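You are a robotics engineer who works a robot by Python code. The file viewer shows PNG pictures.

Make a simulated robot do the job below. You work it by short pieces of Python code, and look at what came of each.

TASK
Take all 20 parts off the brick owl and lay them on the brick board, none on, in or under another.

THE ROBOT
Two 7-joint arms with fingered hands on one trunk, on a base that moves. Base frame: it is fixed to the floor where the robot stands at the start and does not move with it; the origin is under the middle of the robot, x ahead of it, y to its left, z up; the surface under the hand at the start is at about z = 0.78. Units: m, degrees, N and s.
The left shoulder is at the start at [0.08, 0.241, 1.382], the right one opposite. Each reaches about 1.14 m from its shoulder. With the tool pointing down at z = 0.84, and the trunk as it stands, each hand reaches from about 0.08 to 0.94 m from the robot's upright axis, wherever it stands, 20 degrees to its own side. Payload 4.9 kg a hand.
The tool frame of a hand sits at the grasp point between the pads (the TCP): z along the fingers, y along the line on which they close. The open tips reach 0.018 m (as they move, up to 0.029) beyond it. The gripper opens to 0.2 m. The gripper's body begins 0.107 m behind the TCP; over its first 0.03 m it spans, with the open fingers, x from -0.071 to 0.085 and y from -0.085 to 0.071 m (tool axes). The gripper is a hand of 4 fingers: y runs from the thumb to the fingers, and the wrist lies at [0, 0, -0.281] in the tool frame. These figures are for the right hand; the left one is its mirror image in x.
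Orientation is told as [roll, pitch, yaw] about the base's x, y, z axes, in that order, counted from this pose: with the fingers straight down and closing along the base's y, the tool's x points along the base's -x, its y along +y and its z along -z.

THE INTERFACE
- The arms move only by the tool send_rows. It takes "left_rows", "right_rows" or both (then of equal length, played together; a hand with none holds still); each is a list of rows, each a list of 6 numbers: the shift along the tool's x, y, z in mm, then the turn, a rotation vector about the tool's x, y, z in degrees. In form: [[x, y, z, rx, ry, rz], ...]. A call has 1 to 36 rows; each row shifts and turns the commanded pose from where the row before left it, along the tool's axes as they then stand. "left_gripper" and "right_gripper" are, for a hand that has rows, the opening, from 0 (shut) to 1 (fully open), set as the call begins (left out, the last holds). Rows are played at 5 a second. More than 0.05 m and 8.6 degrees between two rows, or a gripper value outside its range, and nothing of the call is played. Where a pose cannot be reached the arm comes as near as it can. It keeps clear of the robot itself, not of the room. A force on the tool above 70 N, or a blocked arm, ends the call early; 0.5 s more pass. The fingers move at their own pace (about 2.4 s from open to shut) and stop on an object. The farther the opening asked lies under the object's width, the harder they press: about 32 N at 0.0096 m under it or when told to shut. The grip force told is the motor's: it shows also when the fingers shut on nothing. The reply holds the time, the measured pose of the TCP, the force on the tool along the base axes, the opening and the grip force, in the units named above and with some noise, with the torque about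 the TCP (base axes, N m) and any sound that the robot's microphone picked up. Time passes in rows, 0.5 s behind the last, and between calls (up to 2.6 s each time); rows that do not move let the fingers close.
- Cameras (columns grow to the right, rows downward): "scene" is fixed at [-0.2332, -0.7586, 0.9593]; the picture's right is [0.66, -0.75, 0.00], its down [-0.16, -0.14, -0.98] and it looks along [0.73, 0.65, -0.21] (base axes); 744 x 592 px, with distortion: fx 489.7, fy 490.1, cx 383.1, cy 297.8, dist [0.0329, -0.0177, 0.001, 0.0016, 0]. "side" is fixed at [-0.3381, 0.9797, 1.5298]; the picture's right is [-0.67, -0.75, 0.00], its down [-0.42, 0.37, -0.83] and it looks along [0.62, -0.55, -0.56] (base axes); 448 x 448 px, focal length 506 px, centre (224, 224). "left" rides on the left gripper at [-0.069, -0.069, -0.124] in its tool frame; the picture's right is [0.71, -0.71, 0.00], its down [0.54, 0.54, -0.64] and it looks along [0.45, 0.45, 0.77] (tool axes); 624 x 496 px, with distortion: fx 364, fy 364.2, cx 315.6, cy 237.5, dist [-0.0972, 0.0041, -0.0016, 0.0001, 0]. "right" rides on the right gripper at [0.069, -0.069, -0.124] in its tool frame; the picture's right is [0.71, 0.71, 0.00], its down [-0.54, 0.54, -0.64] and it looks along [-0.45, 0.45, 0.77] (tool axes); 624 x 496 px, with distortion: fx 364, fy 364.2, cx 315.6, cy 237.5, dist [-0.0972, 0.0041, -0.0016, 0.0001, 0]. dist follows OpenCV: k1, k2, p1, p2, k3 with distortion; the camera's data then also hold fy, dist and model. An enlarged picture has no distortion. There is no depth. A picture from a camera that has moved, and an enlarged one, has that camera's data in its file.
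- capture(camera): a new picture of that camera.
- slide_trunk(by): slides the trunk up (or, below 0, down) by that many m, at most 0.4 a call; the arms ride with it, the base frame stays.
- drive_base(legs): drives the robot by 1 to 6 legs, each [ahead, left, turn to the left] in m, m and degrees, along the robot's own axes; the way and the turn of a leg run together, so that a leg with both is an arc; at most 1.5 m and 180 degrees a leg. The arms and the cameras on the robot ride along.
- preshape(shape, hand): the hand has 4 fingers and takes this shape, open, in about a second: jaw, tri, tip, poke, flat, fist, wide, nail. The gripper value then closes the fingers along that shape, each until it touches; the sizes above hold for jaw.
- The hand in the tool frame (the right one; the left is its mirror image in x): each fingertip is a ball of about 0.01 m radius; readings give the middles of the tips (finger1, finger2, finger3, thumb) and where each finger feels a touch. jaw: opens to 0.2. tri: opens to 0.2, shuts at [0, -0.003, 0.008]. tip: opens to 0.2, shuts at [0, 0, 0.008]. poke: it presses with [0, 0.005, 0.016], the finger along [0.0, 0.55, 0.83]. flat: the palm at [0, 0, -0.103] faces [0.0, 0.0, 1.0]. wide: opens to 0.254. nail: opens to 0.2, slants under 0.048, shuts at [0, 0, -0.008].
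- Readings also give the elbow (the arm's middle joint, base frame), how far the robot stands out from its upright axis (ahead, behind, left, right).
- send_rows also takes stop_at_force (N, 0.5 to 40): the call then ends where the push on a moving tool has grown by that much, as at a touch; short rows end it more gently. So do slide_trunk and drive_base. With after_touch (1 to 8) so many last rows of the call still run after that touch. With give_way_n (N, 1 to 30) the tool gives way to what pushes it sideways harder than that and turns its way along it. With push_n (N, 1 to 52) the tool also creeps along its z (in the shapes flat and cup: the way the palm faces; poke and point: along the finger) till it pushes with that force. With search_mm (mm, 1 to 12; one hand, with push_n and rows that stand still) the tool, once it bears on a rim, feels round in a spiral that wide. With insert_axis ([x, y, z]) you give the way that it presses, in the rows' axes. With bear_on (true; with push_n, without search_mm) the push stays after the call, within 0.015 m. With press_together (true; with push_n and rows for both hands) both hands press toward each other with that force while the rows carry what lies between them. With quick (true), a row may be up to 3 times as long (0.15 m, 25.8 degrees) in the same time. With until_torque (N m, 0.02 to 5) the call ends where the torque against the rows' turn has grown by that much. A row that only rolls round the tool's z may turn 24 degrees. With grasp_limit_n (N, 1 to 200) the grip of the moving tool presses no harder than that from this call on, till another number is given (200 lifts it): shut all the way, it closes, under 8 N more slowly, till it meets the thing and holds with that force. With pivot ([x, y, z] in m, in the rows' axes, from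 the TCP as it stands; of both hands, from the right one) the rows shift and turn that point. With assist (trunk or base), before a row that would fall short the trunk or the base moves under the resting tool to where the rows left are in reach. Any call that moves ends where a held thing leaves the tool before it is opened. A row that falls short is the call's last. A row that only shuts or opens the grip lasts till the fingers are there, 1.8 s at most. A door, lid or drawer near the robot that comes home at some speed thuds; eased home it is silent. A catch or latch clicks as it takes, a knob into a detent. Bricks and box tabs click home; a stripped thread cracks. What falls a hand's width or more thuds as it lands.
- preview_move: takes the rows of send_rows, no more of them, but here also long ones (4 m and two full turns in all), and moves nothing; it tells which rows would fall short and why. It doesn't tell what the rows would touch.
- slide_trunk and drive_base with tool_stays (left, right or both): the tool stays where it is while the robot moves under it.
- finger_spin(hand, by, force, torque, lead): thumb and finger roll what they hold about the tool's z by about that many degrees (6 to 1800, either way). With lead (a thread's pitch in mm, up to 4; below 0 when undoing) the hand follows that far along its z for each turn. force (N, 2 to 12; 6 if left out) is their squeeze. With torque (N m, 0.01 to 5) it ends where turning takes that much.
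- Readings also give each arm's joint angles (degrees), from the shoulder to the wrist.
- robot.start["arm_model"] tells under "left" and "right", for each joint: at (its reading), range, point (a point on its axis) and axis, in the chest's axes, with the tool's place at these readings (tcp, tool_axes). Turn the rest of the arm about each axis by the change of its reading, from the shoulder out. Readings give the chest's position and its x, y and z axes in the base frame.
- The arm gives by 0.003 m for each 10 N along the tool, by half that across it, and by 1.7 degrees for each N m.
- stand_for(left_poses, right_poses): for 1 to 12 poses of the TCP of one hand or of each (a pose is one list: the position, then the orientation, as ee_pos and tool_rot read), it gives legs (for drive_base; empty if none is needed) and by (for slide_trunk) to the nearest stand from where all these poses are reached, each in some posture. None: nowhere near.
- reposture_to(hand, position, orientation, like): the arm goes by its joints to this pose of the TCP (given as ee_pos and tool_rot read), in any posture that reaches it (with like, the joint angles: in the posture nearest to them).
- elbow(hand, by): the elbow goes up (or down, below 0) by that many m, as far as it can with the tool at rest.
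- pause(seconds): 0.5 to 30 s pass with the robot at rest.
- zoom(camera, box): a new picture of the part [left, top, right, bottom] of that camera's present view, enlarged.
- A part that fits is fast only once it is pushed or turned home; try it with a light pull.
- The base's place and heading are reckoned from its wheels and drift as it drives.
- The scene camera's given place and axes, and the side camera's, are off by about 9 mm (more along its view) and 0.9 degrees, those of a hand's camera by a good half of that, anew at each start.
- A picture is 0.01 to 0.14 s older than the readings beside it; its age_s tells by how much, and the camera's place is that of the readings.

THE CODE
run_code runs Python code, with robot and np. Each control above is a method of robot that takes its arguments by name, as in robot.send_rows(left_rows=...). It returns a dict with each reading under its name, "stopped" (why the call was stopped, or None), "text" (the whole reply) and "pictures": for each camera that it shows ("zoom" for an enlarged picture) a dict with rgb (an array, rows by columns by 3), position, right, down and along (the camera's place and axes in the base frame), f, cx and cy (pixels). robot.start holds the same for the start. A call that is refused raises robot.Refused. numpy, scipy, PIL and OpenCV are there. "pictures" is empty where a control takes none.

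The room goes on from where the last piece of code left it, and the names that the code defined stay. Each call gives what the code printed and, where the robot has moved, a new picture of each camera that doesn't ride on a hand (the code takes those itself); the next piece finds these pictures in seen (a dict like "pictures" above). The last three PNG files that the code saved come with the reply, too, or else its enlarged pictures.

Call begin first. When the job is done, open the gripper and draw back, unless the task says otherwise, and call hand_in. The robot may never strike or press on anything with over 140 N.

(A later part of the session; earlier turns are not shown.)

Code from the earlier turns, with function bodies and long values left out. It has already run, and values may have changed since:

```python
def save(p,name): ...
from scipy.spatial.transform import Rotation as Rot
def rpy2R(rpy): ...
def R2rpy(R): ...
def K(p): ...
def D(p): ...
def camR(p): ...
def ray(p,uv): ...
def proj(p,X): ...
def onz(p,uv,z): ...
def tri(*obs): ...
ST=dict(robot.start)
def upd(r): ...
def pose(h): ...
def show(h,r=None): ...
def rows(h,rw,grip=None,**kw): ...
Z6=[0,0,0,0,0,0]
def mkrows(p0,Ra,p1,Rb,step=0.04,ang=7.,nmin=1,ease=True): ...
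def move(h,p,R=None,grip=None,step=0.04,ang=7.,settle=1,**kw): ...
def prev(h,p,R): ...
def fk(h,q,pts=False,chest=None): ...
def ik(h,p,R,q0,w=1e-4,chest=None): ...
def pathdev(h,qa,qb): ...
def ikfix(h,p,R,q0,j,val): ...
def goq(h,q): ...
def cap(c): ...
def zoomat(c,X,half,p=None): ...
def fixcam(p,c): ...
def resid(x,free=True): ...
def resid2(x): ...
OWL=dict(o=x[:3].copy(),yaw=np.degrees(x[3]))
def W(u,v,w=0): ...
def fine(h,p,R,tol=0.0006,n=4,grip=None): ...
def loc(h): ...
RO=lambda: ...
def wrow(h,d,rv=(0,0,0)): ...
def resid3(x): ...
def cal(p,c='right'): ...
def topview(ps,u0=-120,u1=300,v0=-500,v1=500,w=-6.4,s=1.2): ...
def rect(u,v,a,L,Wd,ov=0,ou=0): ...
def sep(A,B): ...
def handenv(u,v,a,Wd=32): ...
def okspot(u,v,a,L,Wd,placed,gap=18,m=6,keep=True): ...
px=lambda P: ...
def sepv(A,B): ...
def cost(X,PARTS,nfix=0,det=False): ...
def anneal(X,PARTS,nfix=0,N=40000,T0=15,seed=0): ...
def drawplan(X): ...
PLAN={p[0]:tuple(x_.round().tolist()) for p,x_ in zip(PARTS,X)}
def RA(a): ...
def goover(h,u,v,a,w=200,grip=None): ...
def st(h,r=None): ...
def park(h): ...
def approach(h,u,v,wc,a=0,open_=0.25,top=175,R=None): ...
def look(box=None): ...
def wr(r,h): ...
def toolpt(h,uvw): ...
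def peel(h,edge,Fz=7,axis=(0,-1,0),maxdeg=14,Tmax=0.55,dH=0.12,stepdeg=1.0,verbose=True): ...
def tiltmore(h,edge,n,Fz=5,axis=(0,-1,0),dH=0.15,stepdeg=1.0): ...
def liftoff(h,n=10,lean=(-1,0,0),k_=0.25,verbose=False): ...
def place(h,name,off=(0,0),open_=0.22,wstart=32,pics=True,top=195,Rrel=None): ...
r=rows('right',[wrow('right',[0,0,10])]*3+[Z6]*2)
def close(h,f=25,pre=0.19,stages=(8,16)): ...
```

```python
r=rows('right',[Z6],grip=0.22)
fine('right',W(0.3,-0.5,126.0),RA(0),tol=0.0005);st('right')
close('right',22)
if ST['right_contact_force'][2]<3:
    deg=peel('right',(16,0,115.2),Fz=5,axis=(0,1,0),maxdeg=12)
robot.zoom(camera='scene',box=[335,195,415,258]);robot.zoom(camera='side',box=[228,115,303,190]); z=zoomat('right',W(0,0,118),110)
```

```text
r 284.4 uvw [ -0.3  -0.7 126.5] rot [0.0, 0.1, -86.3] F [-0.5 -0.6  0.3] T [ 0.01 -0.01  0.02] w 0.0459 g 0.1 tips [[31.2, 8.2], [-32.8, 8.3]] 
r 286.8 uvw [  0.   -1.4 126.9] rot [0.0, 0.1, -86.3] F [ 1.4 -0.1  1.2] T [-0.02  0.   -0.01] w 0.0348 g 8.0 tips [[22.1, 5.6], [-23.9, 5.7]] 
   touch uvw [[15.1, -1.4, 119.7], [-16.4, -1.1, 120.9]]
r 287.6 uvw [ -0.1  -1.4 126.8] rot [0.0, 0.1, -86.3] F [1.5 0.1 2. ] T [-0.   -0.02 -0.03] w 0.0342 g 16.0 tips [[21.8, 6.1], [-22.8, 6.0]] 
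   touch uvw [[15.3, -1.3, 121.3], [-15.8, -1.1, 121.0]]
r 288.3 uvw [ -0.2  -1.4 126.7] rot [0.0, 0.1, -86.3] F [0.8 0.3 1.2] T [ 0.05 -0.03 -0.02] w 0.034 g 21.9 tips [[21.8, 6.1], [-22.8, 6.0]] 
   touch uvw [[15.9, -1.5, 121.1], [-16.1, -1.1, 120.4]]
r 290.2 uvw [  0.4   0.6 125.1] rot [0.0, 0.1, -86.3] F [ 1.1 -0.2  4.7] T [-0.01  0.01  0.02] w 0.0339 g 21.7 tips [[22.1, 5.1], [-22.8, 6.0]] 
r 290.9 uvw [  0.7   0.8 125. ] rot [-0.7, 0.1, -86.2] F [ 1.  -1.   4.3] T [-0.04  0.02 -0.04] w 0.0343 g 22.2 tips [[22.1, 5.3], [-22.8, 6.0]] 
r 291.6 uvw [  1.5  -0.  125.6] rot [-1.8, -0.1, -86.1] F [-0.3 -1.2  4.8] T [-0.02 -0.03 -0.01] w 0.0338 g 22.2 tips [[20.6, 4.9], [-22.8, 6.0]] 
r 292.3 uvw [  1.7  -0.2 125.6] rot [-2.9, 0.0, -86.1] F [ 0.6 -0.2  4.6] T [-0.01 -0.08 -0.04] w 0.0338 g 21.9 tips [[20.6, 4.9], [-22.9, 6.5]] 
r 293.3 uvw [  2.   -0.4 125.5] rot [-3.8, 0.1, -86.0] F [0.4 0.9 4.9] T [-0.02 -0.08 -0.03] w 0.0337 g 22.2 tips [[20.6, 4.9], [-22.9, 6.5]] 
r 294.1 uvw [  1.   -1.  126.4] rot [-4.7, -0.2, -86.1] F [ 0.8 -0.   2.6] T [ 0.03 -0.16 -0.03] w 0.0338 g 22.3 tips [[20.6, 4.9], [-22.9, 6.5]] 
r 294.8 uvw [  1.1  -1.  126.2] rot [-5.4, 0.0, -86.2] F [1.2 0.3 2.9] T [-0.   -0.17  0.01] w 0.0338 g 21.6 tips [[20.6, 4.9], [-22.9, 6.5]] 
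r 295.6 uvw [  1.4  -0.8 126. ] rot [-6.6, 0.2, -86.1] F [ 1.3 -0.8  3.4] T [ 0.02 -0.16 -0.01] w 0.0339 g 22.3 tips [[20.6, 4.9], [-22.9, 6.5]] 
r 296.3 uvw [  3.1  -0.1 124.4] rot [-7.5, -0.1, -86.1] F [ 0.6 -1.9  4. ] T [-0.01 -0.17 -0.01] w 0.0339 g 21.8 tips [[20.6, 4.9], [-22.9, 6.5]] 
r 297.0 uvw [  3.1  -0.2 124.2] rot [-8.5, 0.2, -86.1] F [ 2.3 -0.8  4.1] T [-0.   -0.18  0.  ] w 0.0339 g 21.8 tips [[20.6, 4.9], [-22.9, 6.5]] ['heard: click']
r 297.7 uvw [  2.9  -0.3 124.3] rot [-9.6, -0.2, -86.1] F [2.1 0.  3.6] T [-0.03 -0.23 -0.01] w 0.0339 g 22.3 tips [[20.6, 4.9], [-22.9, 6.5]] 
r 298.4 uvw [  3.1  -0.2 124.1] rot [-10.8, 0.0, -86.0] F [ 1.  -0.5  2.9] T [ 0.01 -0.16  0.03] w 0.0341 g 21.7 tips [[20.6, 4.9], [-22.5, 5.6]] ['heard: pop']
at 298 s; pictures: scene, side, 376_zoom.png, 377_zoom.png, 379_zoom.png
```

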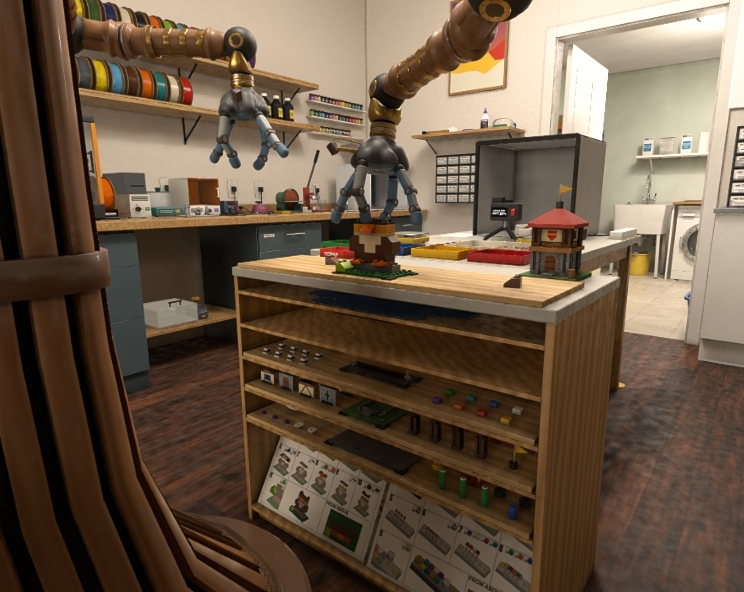

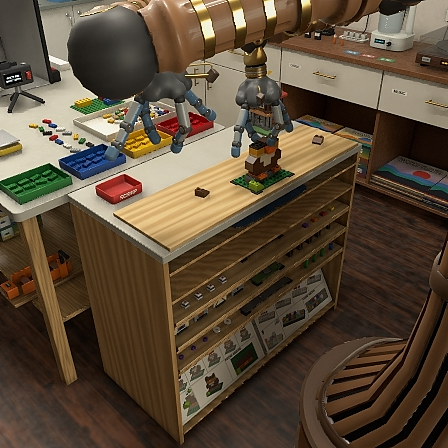

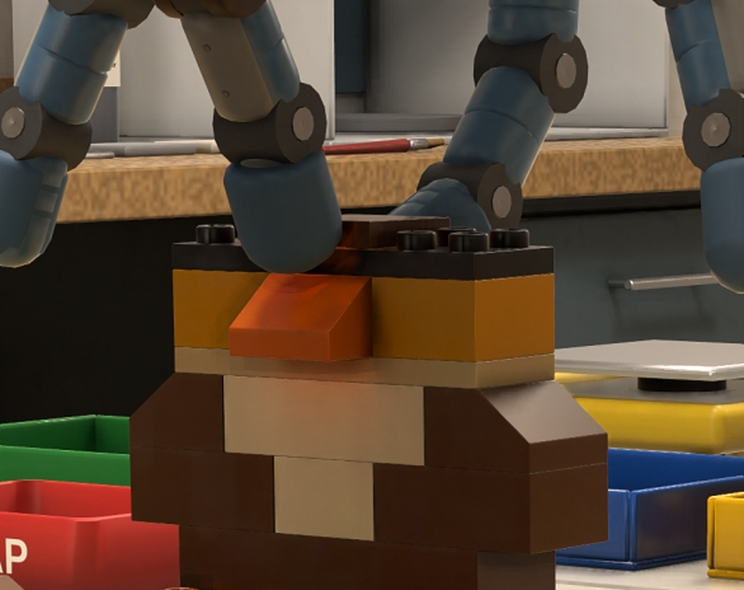

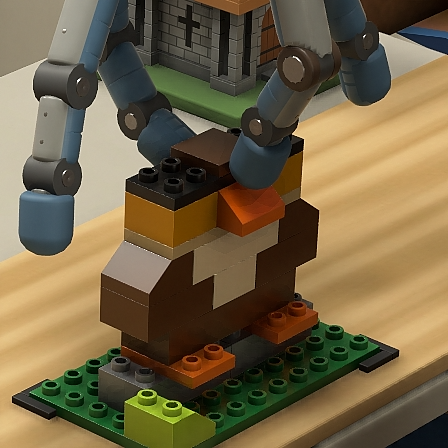

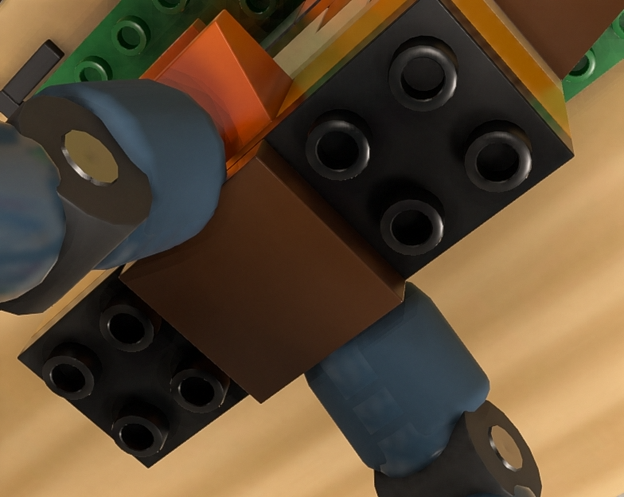

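```python
def touches(h,r=None):
    t=(r or ST).get(h+'_touch');p,R=pose(h)
    return [(RO().apply(p+R@np.array(q)-OWL['o'])*1000).round(1).tolist() for q in t if q is not None] if t else None
def tiltmore(h,edge,n,Fz=5,axis=(0,-1,0),dH=0.15,stepdeg=1.0,every=1):
    ax=np.array(axis,float); lean=np.cross(ax,[0,0,1.])
    r=rows(h,[Z6,Z6]);F,T=wr(r,h)
    for k in range(n):
        M=max(0,-T@ax); Ft=lean*M/dH; Ft[2]=Fz
        d=np.clip((F-Ft)*[0.15,0.12,0.25],-1.2,1.2)
        r=rows(h,[wrow(h,d,ax*stepdeg),Z6,Z6],pivot=toolpt(h,edge));F,T=wr(r,h)
        if k%every==every-1 or 'heard' in r['text'] or r['stopped']: st(h,r);print('     ',touches(h,r))
        if r['stopped']: return False
    return True
def look2(w=100):
    u,v=proj(robot.start['pictures']['scene'],W(0,0,w)-[0.007,0.004,0.014])[0]
    robot.zoom(camera='scene',box=[int(u-45),int(v-36),int(u+45),int(v+36)]);robot.zoom(camera='side',box=[225,120,305,200])
print(touches('right'))
tiltmore('right',(16,0,115.2),5,Fz=4,axis=(0,1,0))
look2(110); z=zoomat('right',W(0,0,118),110)
```

```text
[[17.5, -0.2, 116.1], [-13.2, -0.3, 121.9]]
r 299.6 uvw [  3.4   0.8 123.3] rot [-11.6, 0.0, -86.2] F [ 0.3 -0.9  2.4] T [-0.   -0.18 -0.01] w 0.0341 g 21.7 tips [[20.6, 4.9], [-22.5, 5.6]] 
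      [[18.7, 0.9, 115.6], [-13.2, 1.0, 121.5]]
r 300.3 uvw [  3.3   0.7 123.3] rot [-12.7, -0.3, -86.1] F [1.6 0.2 1.9] T [ 0.02 -0.23 -0.01] w 0.0341 g 21.9 tips [[20.6, 4.9], [-22.5, 5.6]] 
      [[17.2, 0.9, 114.4], [-13.5, 0.6, 121.8]]
r 301.0 uvw [  3.    0.4 123.3] rot [-13.6, 0.0, -86.1] F [2.3 0.2 1.8] T [ 0.01 -0.26  0.  ] w 0.0341 g 22.0 tips [[20.6, 4.9], [-22.5, 5.6]] 
      [[16.5, 0.6, 113.6], [-14.2, 0.3, 122.5]]
r 301.7 uvw [  3.9  -0.7 124.2] rot [-14.4, 0.0, -86.1] F [2.  1.2 3.8] T [-0.02 -0.32 -0.02] w 0.0339 g 21.9 tips [[20.6, 4.9], [-22.5, 5.6]] 
      [[17.3, -0.5, 114.8], [-12.9, -1.1, 123.5]]
r 302.4 uvw [  3.7  -1.5 124.1] rot [-15.4, 0.2, -86.3] F [ 1.5 -0.4  2.5] T [ 0.01 -0.28 -0.02] w 0.0339 g 22.0 tips [[20.6, 4.9], [-22.5, 5.6]] 
      [[17.4, -2.2, 114.1], [-13.1, -1.5, 123.7]]
at 302 s; pictures: scene, side, 387_zoom.png, 388_zoom.png, 390_zoom.png
```

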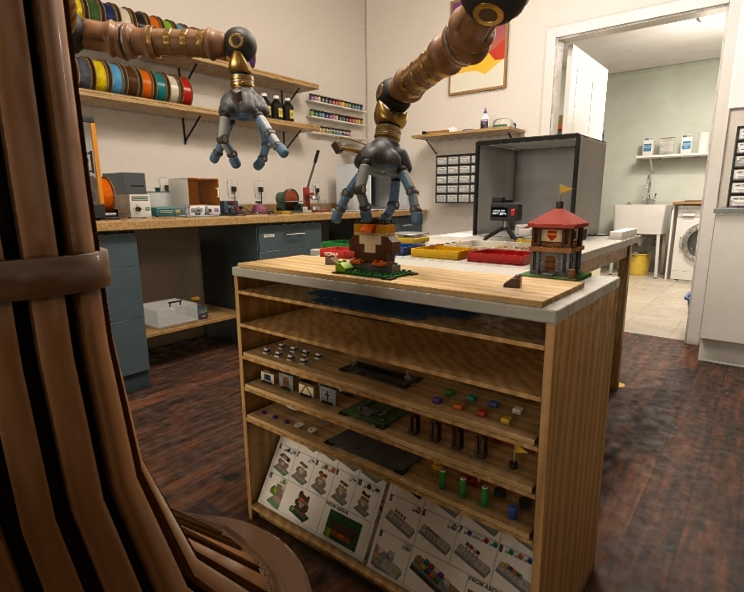

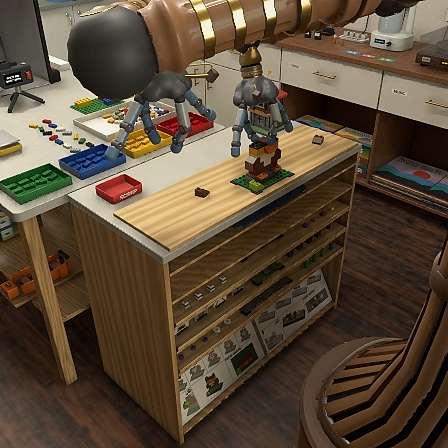

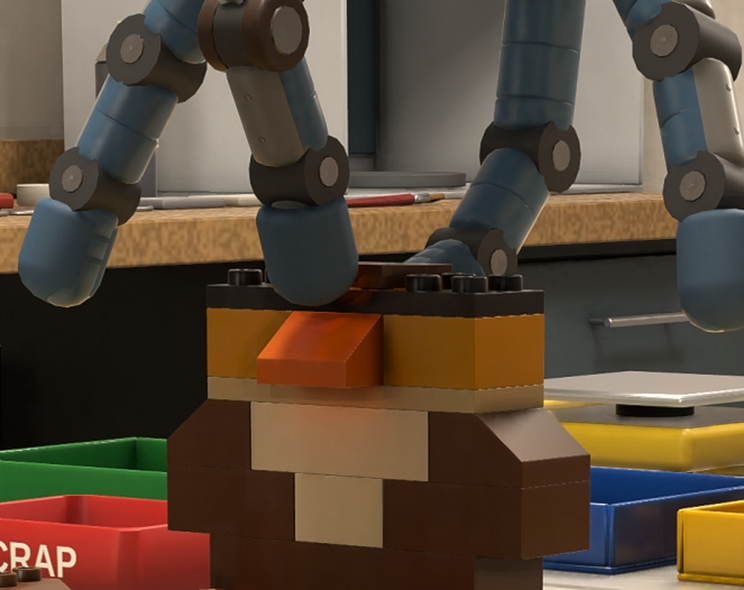

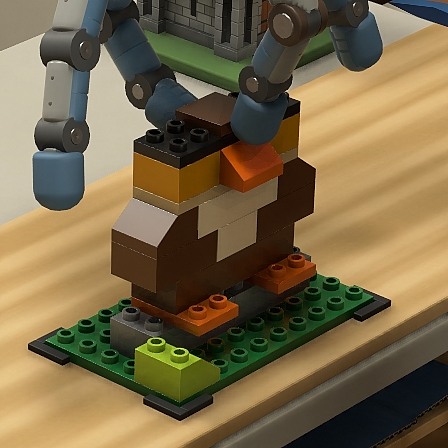

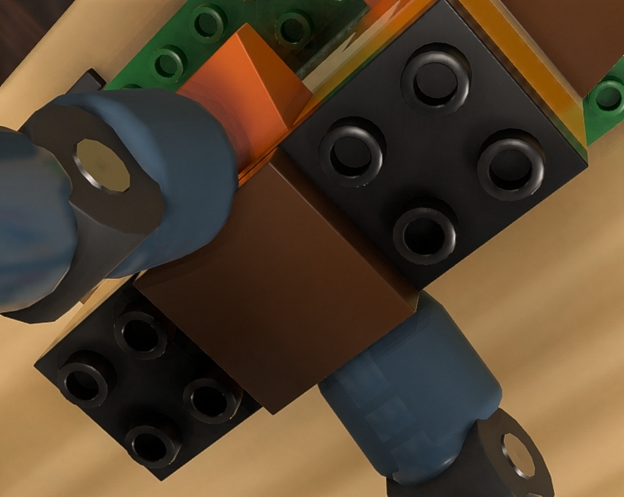

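```python
def RT(deg,a=0):
    "hand tilted by deg, + = top toward the robot"
    return Rot.from_rotvec(RO().inv().apply([0,-1,0])*np.radians(deg)).as_matrix()@RA(a)
r=rows('right',[Z6]*2,grip=0.0,grasp_limit_n=6);st('right',r)
r=rows('right',[Z6],grip=0.23);st('right',r)
move('right',W(0.5,-0.5,150),RT(0),step=0.01,ang=4,settle=2)
look2(110); z=zoomat('right',W(0,0,118),90)
```

```text
r 303.3 uvw [  3.2  -0.5 123.2] rot [-15.6, 0.2, -86.1] F [1.3 0.4 3. ] T [ 0.03 -0.07 -0.03] w 0.0328 g 5.9 tips [[22.9, 7.5], [-22.5, 7.2]] 
r 304.8 uvw [  2.7  -0.8 123. ] rot [-16.0, 0.1, -86.2] F [0.3 0.1 0.7] T [ 0.03 -0.    0.01] w 0.0451 g 0.0 tips [[32.5, 8.1], [-33.8, 7.7]]
at 307 s; pictures: scene, side, 395_zoom.png, 396_zoom.png, 398_zoom.png
```

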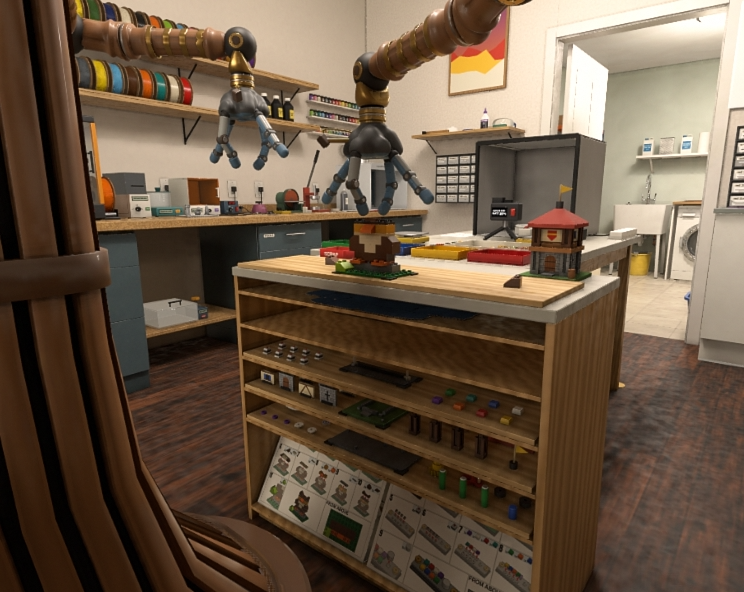

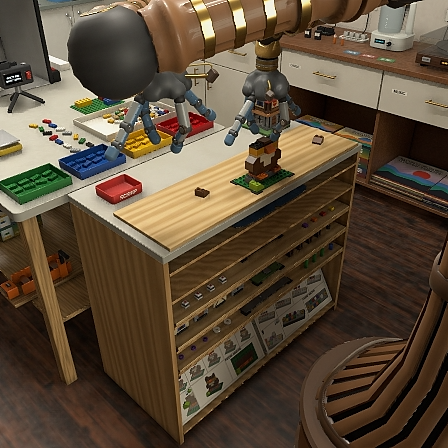

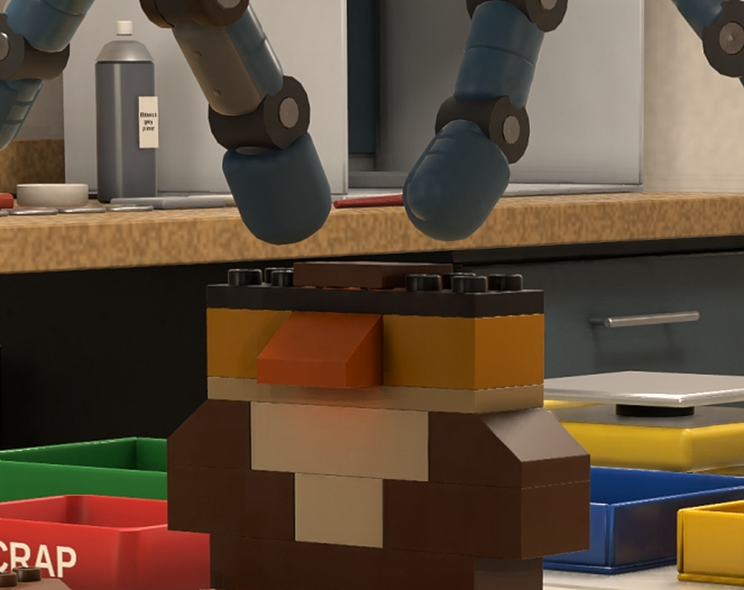

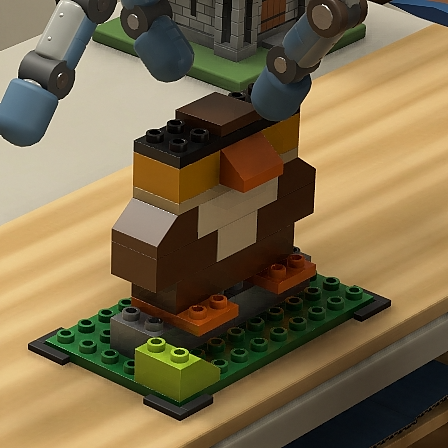

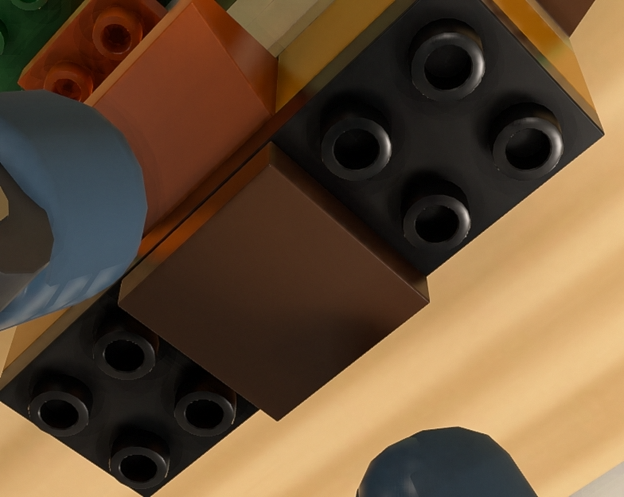

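```python
if approach('right',1,-35,102,top=160):
    close('right',32)
    for k in range(12):
        r=rows('right',[wrow('right',[0,0,-1.2]),Z6,Z6]);F,T=st('right',r);print('    ',touches('right'))
        if F[2]>28: break
    for k in range(3):
        r=rows('right',[Z6]*8);F,T=st('right',r);print('    ',touches('right'))
    for k in range(8):
        if F[2]<2: break
        r=rows('right',[wrow('right',[0,0,min(F[2]*0.2,2)]),Z6,Z6]);F,T=wr(r,'right')
    st('right',r)
    r=rows('right',[Z6],grip=0.25);st('right',r)
    move('right',W(0.5,-35,150),RT(0),step=0.015,settle=0)
```

```text
r 312.2 uvw [  1.3 -34.9 109.6] rot [0.2, 0.2, -86.2] F [0.1 0.3 0.1] T [ 0.02 -0.    0.  ] w 0.0498 g 0.0 tips [[35.2, 8.1], [-34.9, 8.6]] 
r 314.4 uvw [  1.6 -34.9 109.6] rot [0.3, 0.2, -86.2] F [ 0.4 -0.2  0.4] T [ 0.02 -0.01 -0.01] w 0.0372 g 7.7 tips [[23.6, 6.2], [-23.1, 6.2]] 
   touch uvw [[18.6, -35.2, 103.1], [-12.8, -35.3, 103.8]]
r 315.4 uvw [  1.5 -34.9 109.7] rot [0.3, 0.2, -86.2] F [ 0.4 -0.2  0.1] T [0.01 0.02 0.  ] w 0.0358 g 15.5 tips [[23.3, 5.4], [-23.1, 6.2]] 
   touch uvw [[17.2, -35.3, 105.0], [-14.6, -35.0, 103.5]]
r 316.3 uvw [  1.3 -34.9 109.3] rot [0.2, 0.2, -86.2] F [ 0.2 -0.  -0.2] T [-0.01  0.   -0.02] w 0.0356 g 32.0 tips [[22.6, 5.2], [-21.7, 5.0]] 
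   touch uvw [[17.6, -35.0, 104.1], [-13.0, -34.1, 104.8]]
r 317.0 uvw [  0.9 -34.9 110. ] rot [0.3, 0.2, -86.2] F [0.6 0.3 1.5] T [0.01 0.01 0.01] w 0.0356 g 31.9 tips [[22.6, 5.2], [-21.7, 5.0]] 
     [[16.3, -34.5, 105.4], [-15.0, -34.4, 105.1]]
r 317.7 uvw [  1.  -34.8 109.8] rot [0.2, 0.2, -86.2] F [-0.  -0.2  4.2] T [ 0.    0.04 -0.04] w 0.0356 g 31.8 tips [[22.6, 5.2], [-21.7, 5.0]] 
     [[16.7, -34.9, 104.7], [-14.1, -34.6, 104.9]]
r 318.4 uvw [  1.2 -34.9 109.7] rot [0.2, 0.3, -86.2] F [-1.9  0.1  6.8] T [-0.02  0.04 -0.01] w 0.0356 g 32.0 tips [[22.4, 5.4], [-21.7, 5.0]] 
     [[17.3, -35.0, 104.8], [-14.1, -33.6, 105.2]]
r 319.1 uvw [  1.3 -34.1 109.2] rot [0.2, 0.3, -86.2] F [-1.6  1.5  9.8] T [ 0.02  0.02 -0.03] w 0.0356 g 31.9 tips [[22.4, 5.4], [-21.7, 5.0]] 
     [[17.6, -34.0, 104.7], [-14.2, -33.9, 103.9]]
r 319.8 uvw [  1.1 -34.2 109.1] rot [0.3, 0.3, -86.2] F [-1.1  2.  11.5] T [ 0.02  0.06 -0.01] w 0.036 g 31.7 tips [[22.4, 5.4], [-21.7, 5.0]] 
     [[16.9, -33.8, 104.2], [-13.4, -34.0, 104.7]]
r 320.5 uvw [  1.1 -34.3 108.9] rot [0.3, 0.3, -86.2] F [-1.1  1.7 14.2] T [ 0.    0.02 -0.03] w 0.036 g 31.7 tips [[22.4, 5.4], [-21.7, 5.0]] 
     [[17.5, -33.7, 104.0], [-13.5, -34.7, 103.7]]
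r 321.2 uvw [  1.6 -34.5 108.6] rot [0.3, 0.3, -86.2] F [-2.4 -0.6 16.5] T [-0.    0.1   0.03] w 0.0361 g 31.7 tips [[22.4, 5.4], [-21.7, 5.0]] 
     [[17.5, -34.5, 104.0], [-14.1, -34.1, 103.1]]
r 321.9 uvw [  1.7 -34.4 108.4] rot [0.2, 0.3, -86.2] F [-3.5 -1.3 19.5] T [-0.01  0.06  0.03] w 0.0364 g 31.9 tips [[22.4, 5.4], [-21.7, 5.0]] 
     [[17.8, -33.8, 103.5], [-14.4, -33.9, 103.2]]
r 322.6 uvw [  1.8 -34.4 108.2] rot [0.2, 0.2, -86.1] F [-4.3 -1.1 21.5] T [0.05 0.09 0.  ] w 0.0364 g 31.8 tips [[22.4, 5.4], [-21.7, 5.0]] 
     [[17.6, -34.1, 102.9], [-13.3, -34.7, 103.1]]
r 323.3 uvw [  1.4 -35.3 107.3] rot [0.2, 0.3, -86.1] F [-2.9  0.4 23.4] T [-0.    0.08  0.  ] w 0.0366 g 31.5 tips [[22.4, 5.4], [-21.7, 5.0]] 
     [[17.1, -34.4, 102.1], [-14.2, -35.8, 102.5]]
r 324.0 uvw [  1.7 -35.2 106.8] rot [0.2, 0.3, -86.1] F [-3.7 -0.  25.5] T [-0.    0.11  0.02] w 0.0367 g 32.0 tips [[21.2, 3.8], [-21.7, 5.0]] 
     [[18.1, -35.7, 102.0], [-14.5, -35.5, 102.6]]
r 324.9 uvw [  1.2 -34.1 107. ] rot [0.3, 0.3, -86.1] F [-3.9 -1.2 27.1] T [-0.02  0.07  0.03] w 0.0373 g 32.0 tips [[21.2, 3.8], [-21.7, 5.0]] 
     [[16.3, -35.2, 102.2], [-14.1, -34.3, 102.4]]
r 326.6 uvw [  1.2 -34.1 107. ] rot [0.3, 0.3, -86.1] F [-2.1 -0.9 26.2] T [-0.02  0.06  0.  ] w 0.0373 g 32.2 tips [[21.2, 3.8], [-21.7, 5.0]] 
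     [[16.0, -33.6, 102.3], [-14.9, -34.1, 102.4]]
r 328.3 uvw [  1.3 -34.1 107. ] rot [0.3, 0.3, -86.1] F [-2.3 -1.  26.3] T [-0.02  0.08  0.05] w 0.0373 g 31.9 tips [[21.2, 3.8], [-21.7, 5.0]] 
     [[16.3, -33.2, 102.5], [-15.3, -34.7, 101.9]]
r 330.0 uvw [  1.3 -34.  107. ] rot [0.3, 0.3, -86.1] F [-2.2 -0.9 26. ] T [0.01 0.1  0.03] w 0.0373 g 32.1 tips [[21.2, 3.8], [-21.7, 5.0]] 
     [[15.6, -33.5, 103.2], [-15.1, -34.2, 102.0]]
r 334.9 uvw [  2.1 -33.6 107.5] rot [0.3, 0.2, -86.1] F [0.6 0.8 0.2] T [ 0.02 -0.02  0.02] w 0.0363 g 31.8 tips [[21.2, 3.8], [-21.3, 6.1]] 
r 336.4 uvw [  1.8 -34.  107.3] rot [0.3, 0.2, -86.1] F [0.4 0.3 0.1] T [0.01 0.01 0.02] w 0.0506 g 0.0 tips [[34.9, 8.1], [-34.1, 8.1]]
at 338 s; pictures: scene, side
```

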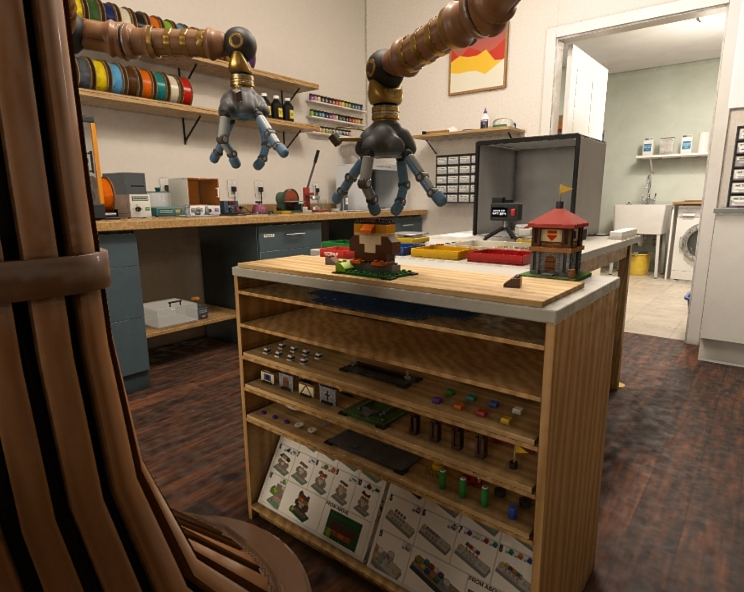

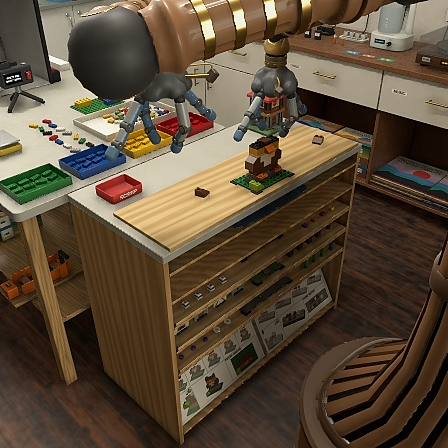

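```python
def approach(h,u,v,wc,a=0,open_=0.25,top=175,R=None,zc=0.006):
    "wc: height of the contact"
    R=RA(a) if R is None else R
    p=W(u,v,wc)-R[:,2]*zc
    move(h,np.r_[p[:2],W(0,0,max(top,wc+40))[2]],R,grip=open_,settle=0)
    move(h,p+[0,0,0.028],R,step=0.03,settle=2)
    fine(h,p+[0,0,0.028],R,tol=0.001,n=2)
    r=move(h,p,R,step=0.006,stop_at_force=5,settle=2)
    if r['stopped']: st(h,r); return False
    fine(h,p,R,tol=0.0007,n=4); st(h); return True
def meantouch(h,n=4):
    out=[]
    for k in range(n):
        r=rows(h,[Z6]);t=touches(h,r)
        if t and len(t)==2: out.append(t)
    return np.mean(out,0).round(1) if out else None
if approach('right',1.3,-0.5,118.7,top=150,R=RT(4)):
    close('right',10,stages=(5,)); print(meantouch('right'))
```

```text
r 347.0 uvw [  1.2  -0.2 124.2] rot [3.9, 0.1, -86.1] F [ 0.1  0.  -0.3] T [0.   0.01 0.02] w 0.0505 g 0.1 tips [[34.9, 8.1], [-34.1, 8.1]] 
r 349.6 uvw [  0.9  -0.1 124.5] rot [3.7, -0.1, -86.0] F [-0.7 -0.   0.7] T [-0.04  0.09  0.  ] w 0.0293 g 4.8 tips [[24.3, 8.2], [-24.1, 8.0]] 
   touch uvw [[17.6, -0.0, 116.8], [-17.8, -1.7, 109.1]]
r 350.3 uvw [  0.8  -0.1 124.5] rot [3.7, -0.1, -86.0] F [-1.5  0.1  1.1] T [-0.01  0.13 -0.03] w 0.0293 g 9.8 tips [[22.4, 6.4], [-22.9, 7.1]] 
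   touch uvw [[16.7, 0.2, 118.3], [-18.3, -1.7, 110.3]]
[[ 17.2  -0.2 118.4]
 [-18.5  -0.9 110.6]]
at 352 s; pictures: scene, side
```

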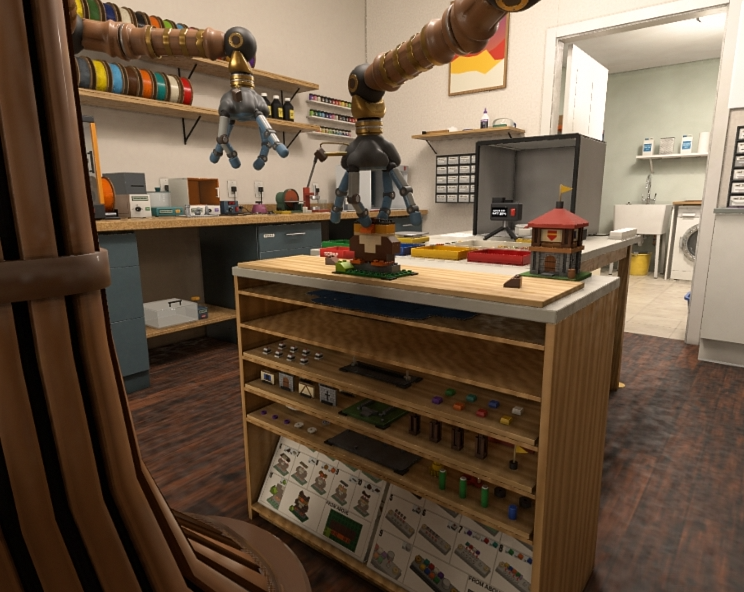

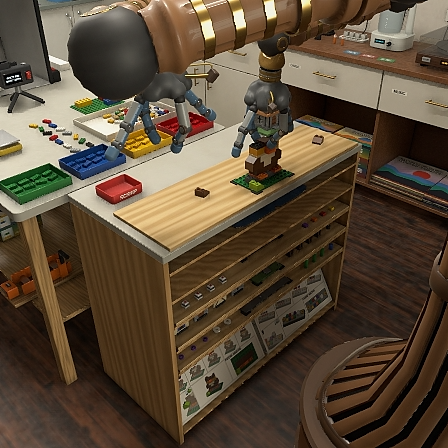

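```python
def regrip(h,uvw,R,f=10,open_=0.22):
    rows(h,[Z6],grip=open_)
    fine(h,W(*uvw),R,tol=0.0005,n=5);st(h)
    close(h,f,stages=(5,)); t=meantouch(h);print(t);return t
t=regrip('right',(1.0,-0.5,126.0),RT(2))
```

```text
r 356.5 uvw [  1.2  -0.5 125.8] rot [2.2, 0.0, -86.0] F [-0.1 -0.7  0.3] T [-0.03 -0.01 -0.03] w 0.044 g 0.2 tips [[30.6, 8.2], [-32.4, 7.9]] 
r 359.1 uvw [  0.8   0.6 125.1] rot [2.2, 0.0, -86.0] F [ 0.1 -0.2  0.2] T [-0.04  0.02 -0.03] w 0.0257 g 5.6 tips [[23.7, 8.8], [-23.0, 8.3]] 
   touch uvw [[17.9, 0.3, 117.2], [-13.5, 0.5, 116.3]]
r 360.0 uvw [  0.8   0.6 125.1] rot [2.2, 0.0, -86.0] F [-0.7 -0.2 -0.1] T [ 0.03  0.02 -0.02] w 0.0252 g 10.0 tips [[24.0, 8.1], [-22.0, 7.4]] 
   touch uvw [[17.3, 0.1, 116.3], [-13.1, 1.0, 115.9]]
[[ 17.1   1.  116.6]
 [-14.    0.5 116.2]]
at 361 s; pictures: scene, side
```

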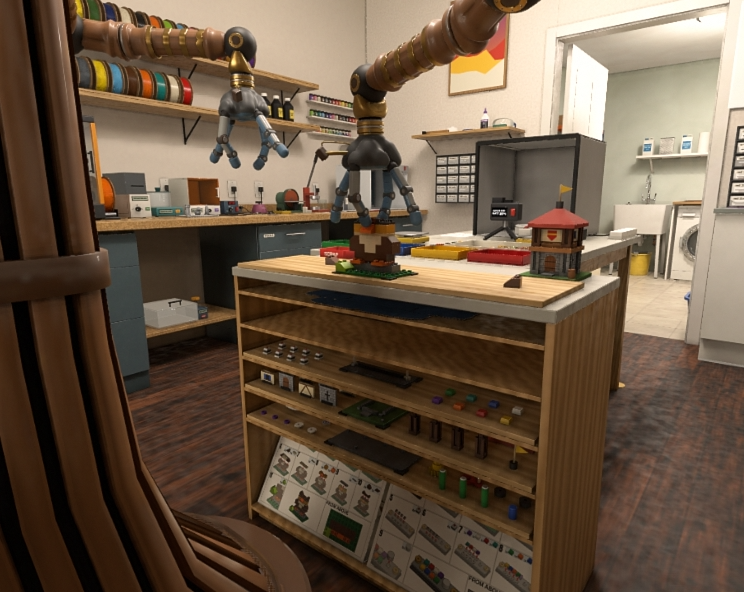

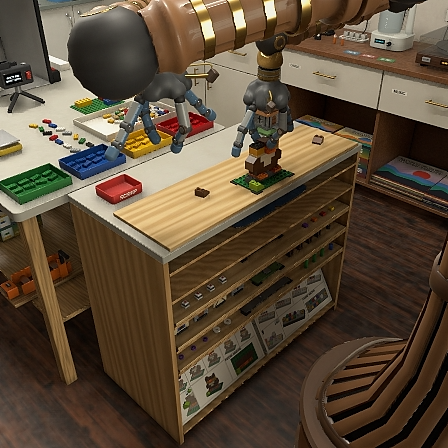

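```python
t=regrip('right',(1.3,-0.5,127.5),RT(2))
if t is not None and 117.5<t[:,2].mean()<120.6:
    for g in(18,25,32):
        r=rows('right',[Z6]*2,grip=0.0,grasp_limit_n=g);F,T=st('right',r);print('    ',touches('right'))
        if F[2]>4: break
    else:
        tiltmore('right',(17.3,0,115.2),10,Fz=1.0,axis=(0,1,0),dH=0.11)
look2(110); z=zoomat('right',W(0,0,118),110)
```

```text
r 367.4 uvw [  1.4  -0.3 127.2] rot [2.4, 0.1, -86.2] F [ 0.1 -0.1 -0.2] T [ 0.04 -0.01  0.  ] w 0.0457 g 0.0 tips [[32.6, 8.3], [-32.2, 8.5]] 
r 371.0 uvw [  1.1  -0.3 127.2] rot [2.3, 0.1, -86.0] F [-0.9  0.1 -0.2] T [-0.    0.08  0.03] w 0.0269 g 4.9 tips [[25.2, 7.9], [-23.3, 8.2]] 
   touch uvw [[17.7, -0.1, 120.5], [-14.6, -0.6, 117.8]]
r 371.8 uvw [  1.2  -0.3 126.9] rot [2.3, 0.1, -86.0] F [-0.8 -0.   0.1] T [ 0.02  0.05 -0.01] w 0.0262 g 10.3 tips [[22.5, 7.9], [-21.9, 7.4]] 
   touch uvw [[17.3, -0.4, 119.1], [-13.3, -0.6, 117.8]]
[[ 17.2   0.  119.2]
 [-13.5  -0.4 117.8]]
r 373.6 uvw [  1.2  -0.3 126.9] rot [2.3, 0.1, -86.0] F [-0.7 -0.4  0.2] T [0.04 0.04 0.02] w 0.0263 g 17.9 tips [[22.5, 7.9], [-21.9, 7.4]] 
     [[17.9, -0.8, 118.9], [-13.8, 0.2, 117.5]]
r 374.1 uvw [  1.2  -0.3 126.8] rot [2.3, 0.1, -86.0] F [-0.4 -0.2 -0.1] T [0.01 0.04 0.01] w 0.0271 g 25.1 tips [[22.5, 7.9], [-21.6, 6.1]] 
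     [[18.7, -0.5, 119.4], [-13.4, -0.4, 117.6]]
r 374.6 uvw [  1.1  -0.3 126.7] rot [2.3, 0.1, -86.0] F [-0.5 -0.2 -0.1] T [-0.01  0.1   0.  ] w 0.0267 g 32.6 tips [[22.5, 7.9], [-21.6, 6.1]] 
     [[18.0, -0.2, 120.1], [-13.6, -0.4, 118.0]]
r 375.8 uvw [  1.2  -0.1 126.7] rot [1.4, 0.1, -86.1] F [ 0.  -0.1  0.2] T [ 0.    0.06 -0.01] w 0.0267 g 31.9 tips [[22.9, 8.2], [-21.6, 6.1]] 
      [[18.6, -0.1, 118.7], [-14.2, -0.2, 119.0]]
r 376.5 uvw [  2.6   0.1 126.8] rot [0.8, 0.2, -86.1] F [-0.4  0.9 -0. ] T [-0.   -0.04  0.02] w 0.0267 g 32.2 tips [[22.7, 8.4], [-21.6, 6.1]] 
      [[19.5, 0.5, 118.5], [-11.9, -0.3, 118.6]]
r 377.2 uvw [  2.3   0.2 126.8] rot [-0.4, -0.1, -86.1] F [ 0.2 -1.   0. ] T [-0.03 -0.03 -0.02] w 0.0268 g 32.1 tips [[21.4, 6.5], [-21.6, 6.1]] 
      [[18.4, 0.4, 119.4], [-12.7, -0.2, 118.7]]
r 377.9 uvw [  2.3   0.2 126.7] rot [-1.6, 0.0, -86.1] F [-0.4 -0.6 -0.1] T [ 0.02 -0.08  0.  ] w 0.0271 g 32.0 tips [[21.4, 6.5], [-21.6, 6.1]] 
      [[18.0, 0.3, 119.8], [-13.0, 0.4, 118.7]]
r 378.6 uvw [  2.5   0.4 126.7] rot [-2.6, 0.0, -86.1] F [ 0.  -0.2  0.2] T [-0.   -0.07  0.06] w 0.0272 g 31.8 tips [[21.4, 6.5], [-21.6, 6.1]] 
      [[18.6, 0.2, 118.9], [-14.1, 0.8, 119.4]]
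r 379.4 uvw [  2.7   0.3 126.9] rot [-3.5, 0.1, -86.2] F [ 0.4 -0.3 -0.2] T [ 0.02 -0.11  0.  ] w 0.0271 g 32.3 tips [[21.4, 6.5], [-21.6, 6.1]] 
      [[18.4, -0.2, 118.6], [-13.5, 0.1, 120.4]]
r 380.2 uvw [  2.6   0.2 126.9] rot [-4.4, 0.2, -86.1] F [ 0.7  0.1 -0.3] T [ 0.01 -0.18  0.  ] w 0.0271 g 32.6 tips [[21.4, 6.5], [-21.6, 6.1]] 
      [[18.0, 1.1, 118.5], [-13.3, 0.4, 121.2]]
r 380.9 uvw [  2.7   0.3 127.1] rot [-5.2, -0.1, -86.1] F [ 0.6 -0.4  0. ] T [ 0.01 -0.17  0.02] w 0.0271 g 31.7 tips [[21.4, 6.5], [-21.6, 6.1]] 
      [[18.5, 0.8, 118.6], [-13.6, 0.2, 122.1]]
r 381.6 uvw [  3.1   0.5 127.3] rot [-6.3, 0.1, -86.0] F [ 0.8 -0.7  0.4] T [ 0.01 -0.15  0.  ] w 0.0272 g 32.1 tips [[21.4, 6.5], [-21.6, 6.1]] 
      [[18.1, 0.3, 118.1], [-13.6, 0.0, 121.6]]
r 382.3 uvw [  2.6   0.1 127.1] rot [-7.2, 0.2, -86.0] F [0.8 0.8 0.1] T [-0.   -0.15  0.03] w 0.0272 g 32.2 tips [[21.4, 6.5], [-21.6, 6.1]] 
      [[17.6, 0.2, 117.7], [-13.7, 0.8, 121.8]]
at 382 s; pictures: scene, side, 491_zoom.png, 492_zoom.png, 494_zoom.png
```

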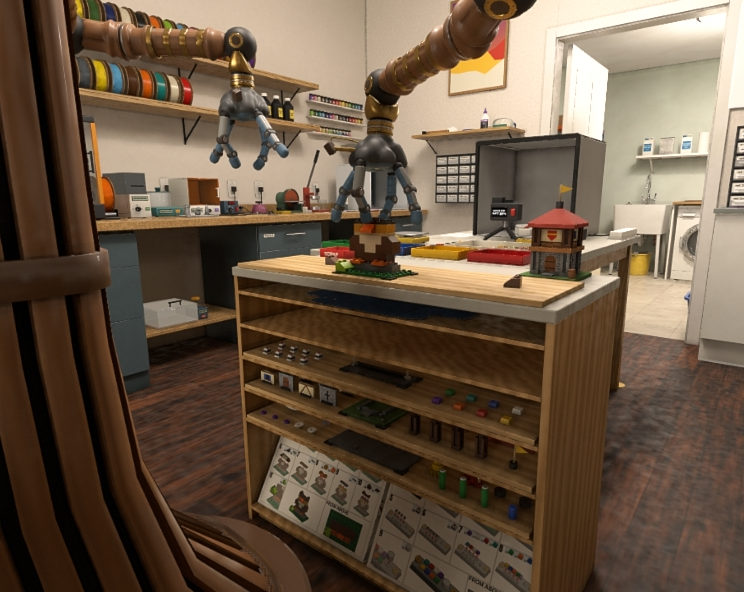

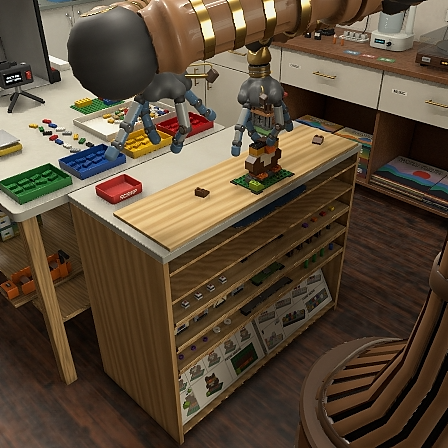

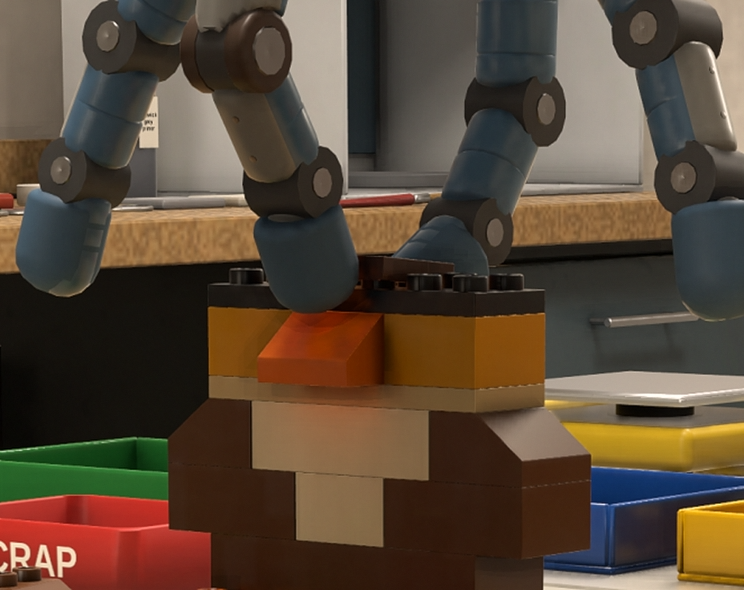

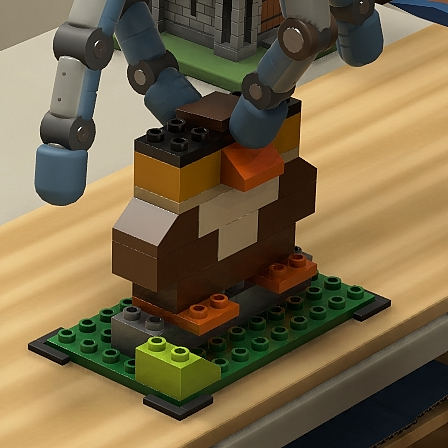

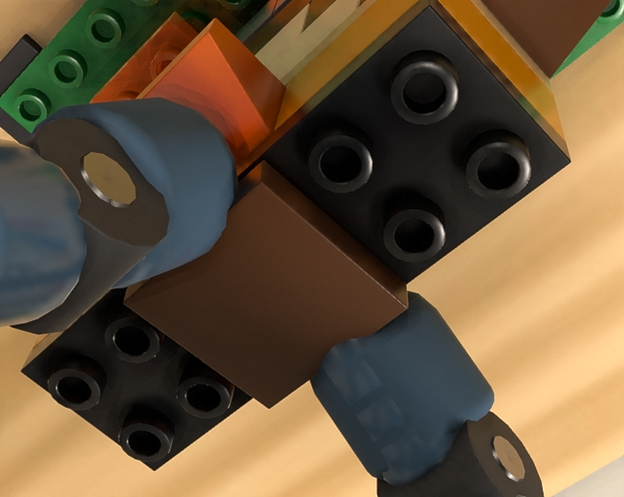

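```python
tiltmore('right',(18,0,115.2),13,Fz=0.8,axis=(0,1,0),dH=0.11,stepdeg=1.5,every=2)
look2(110); z=zoomat('right',W(0,0,118),110)
```

```text
r 384.2 uvw [  3.  -0. 128.] rot [-10.6, 0.3, -86.2] F [-0.4 -0.6  1. ] T [ 0.03 -0.1   0.04] w 0.0276 g 31.9 tips [[21.4, 6.5], [-21.6, 6.1]] 
      [[17.6, 0.8, 118.3], [-12.9, 0.5, 123.2]]
r 385.6 uvw [  4.3  -0.5 127.4] rot [-13.3, 0.2, -86.2] F [-0.8  0.3  1. ] T [-0.01 -0.06 -0.04] w 0.0275 g 31.8 tips [[21.4, 6.5], [-21.6, 6.1]] 
      [[19.5, -0.7, 116.8], [-11.8, -0.3, 124.4]]
r 387.0 uvw [  4.7  -1.  129.4] rot [-16.4, 0.2, -86.2] F [-0.  -0.5  0.1] T [ 0.01 -0.08 -0.02] w 0.0276 g 32.4 tips [[21.4, 6.5], [-19.7, 6.8]] 
      [[18.9, -0.6, 118.2], [-11.5, -0.9, 126.5]]
r 388.4 uvw [  4.3  -1.  130.3] rot [-19.6, 0.1, -86.2] F [0.1 0.4 0.5] T [-0.   -0.01  0.  ] w 0.0279 g 31.7 tips [[21.4, 6.5], [-19.4, 6.4]] 
      [[18.2, -0.9, 117.9], [-11.7, -2.2, 129.0]]
r 390.0 uvw [  5.8   0.3 130.5] rot [-22.5, -0.1, -86.1] F [0.5 0.5 0.7] T [-0.03 -0.01  0.02] w 0.0277 g 32.0 tips [[22.3, 7.4], [-19.2, 5.6]] 
      [[20.1, -0.9, 117.5], [-8.7, -0.1, 130.2]]
r 391.4 uvw [  5.7  -0.8 131.8] rot [-25.6, 0.4, -86.2] F [ 0.3 -0.1  0.2] T [ 0.01 -0.01 -0.02] w 0.0277 g 32.1 tips [[22.3, 7.4], [-19.2, 5.6]] 
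      [[18.6, -1.3, 118.1], [-9.5, -0.4, 132.8]]
at 392 s; pictures: scene, side, 510_zoom.png, 511_zoom.png, 513_zoom.png
```

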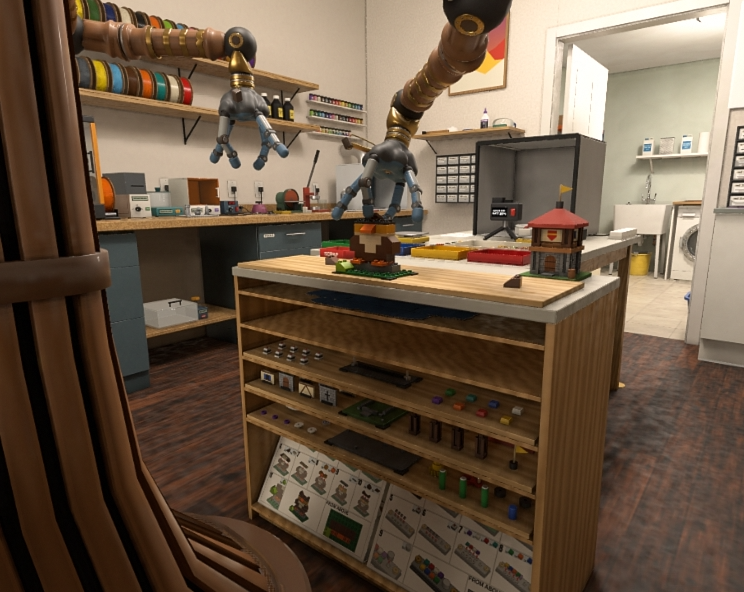

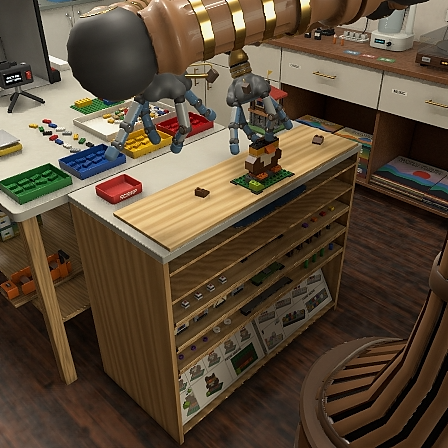

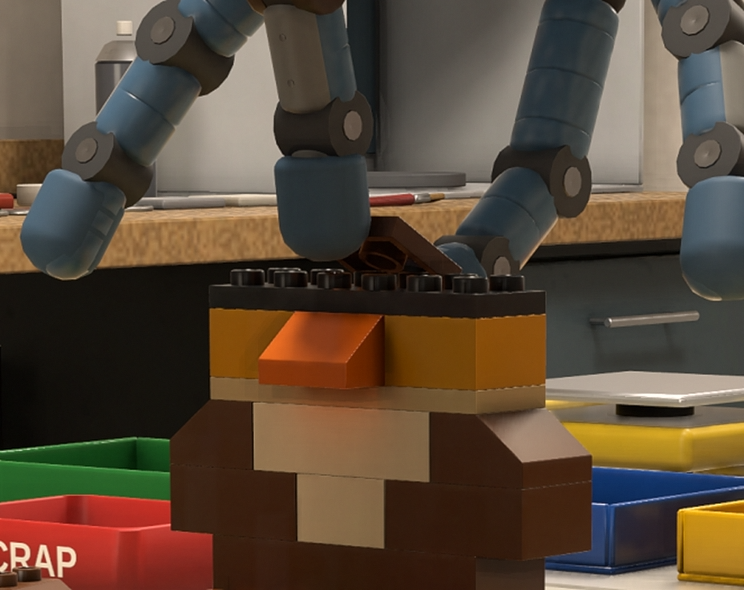

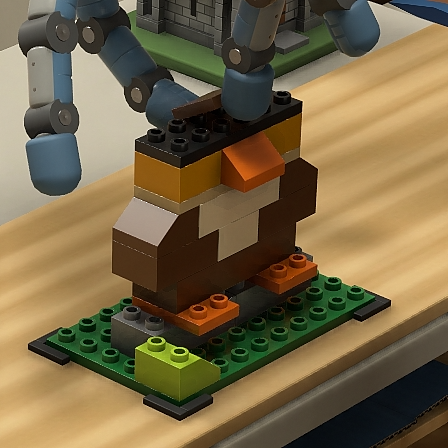

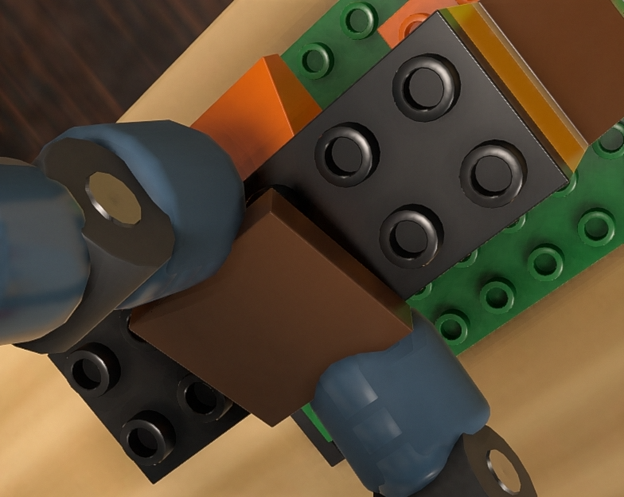

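```python
r=rows('right',[Z6]*2,grip=0.0,grasp_limit_n=14);st('right',r)
if liftoff('right',lean=(1,0,0)):
    PLAN['tile']=(99,-304,1)
    place('right','tile',wstart=34)
    zoomat('scene',W(80,-304,30),90)
```

```text
r 393.0 uvw [  7.6   0.4 130.9] rot [-27.1, -0.1, -86.2] F [ 1.4 -0.6  1.6] T [-0.   -0.04  0.  ] w 0.027 g 15.1 tips [[22.3, 7.4], [-21.2, 7.8]] 
r 397.6 uvw [  7.5  -0.5 135.9] rot [-27.2, 0.0, -86.2] F [-0.3  0.1 -1.2] T [-0.01  0.06  0.03] w 0.0257 g 14.2 tips [[21.4, 8.1], [-20.4, 7.0]] 
CAUGHT
at 398 s; pictures: scene, side
```

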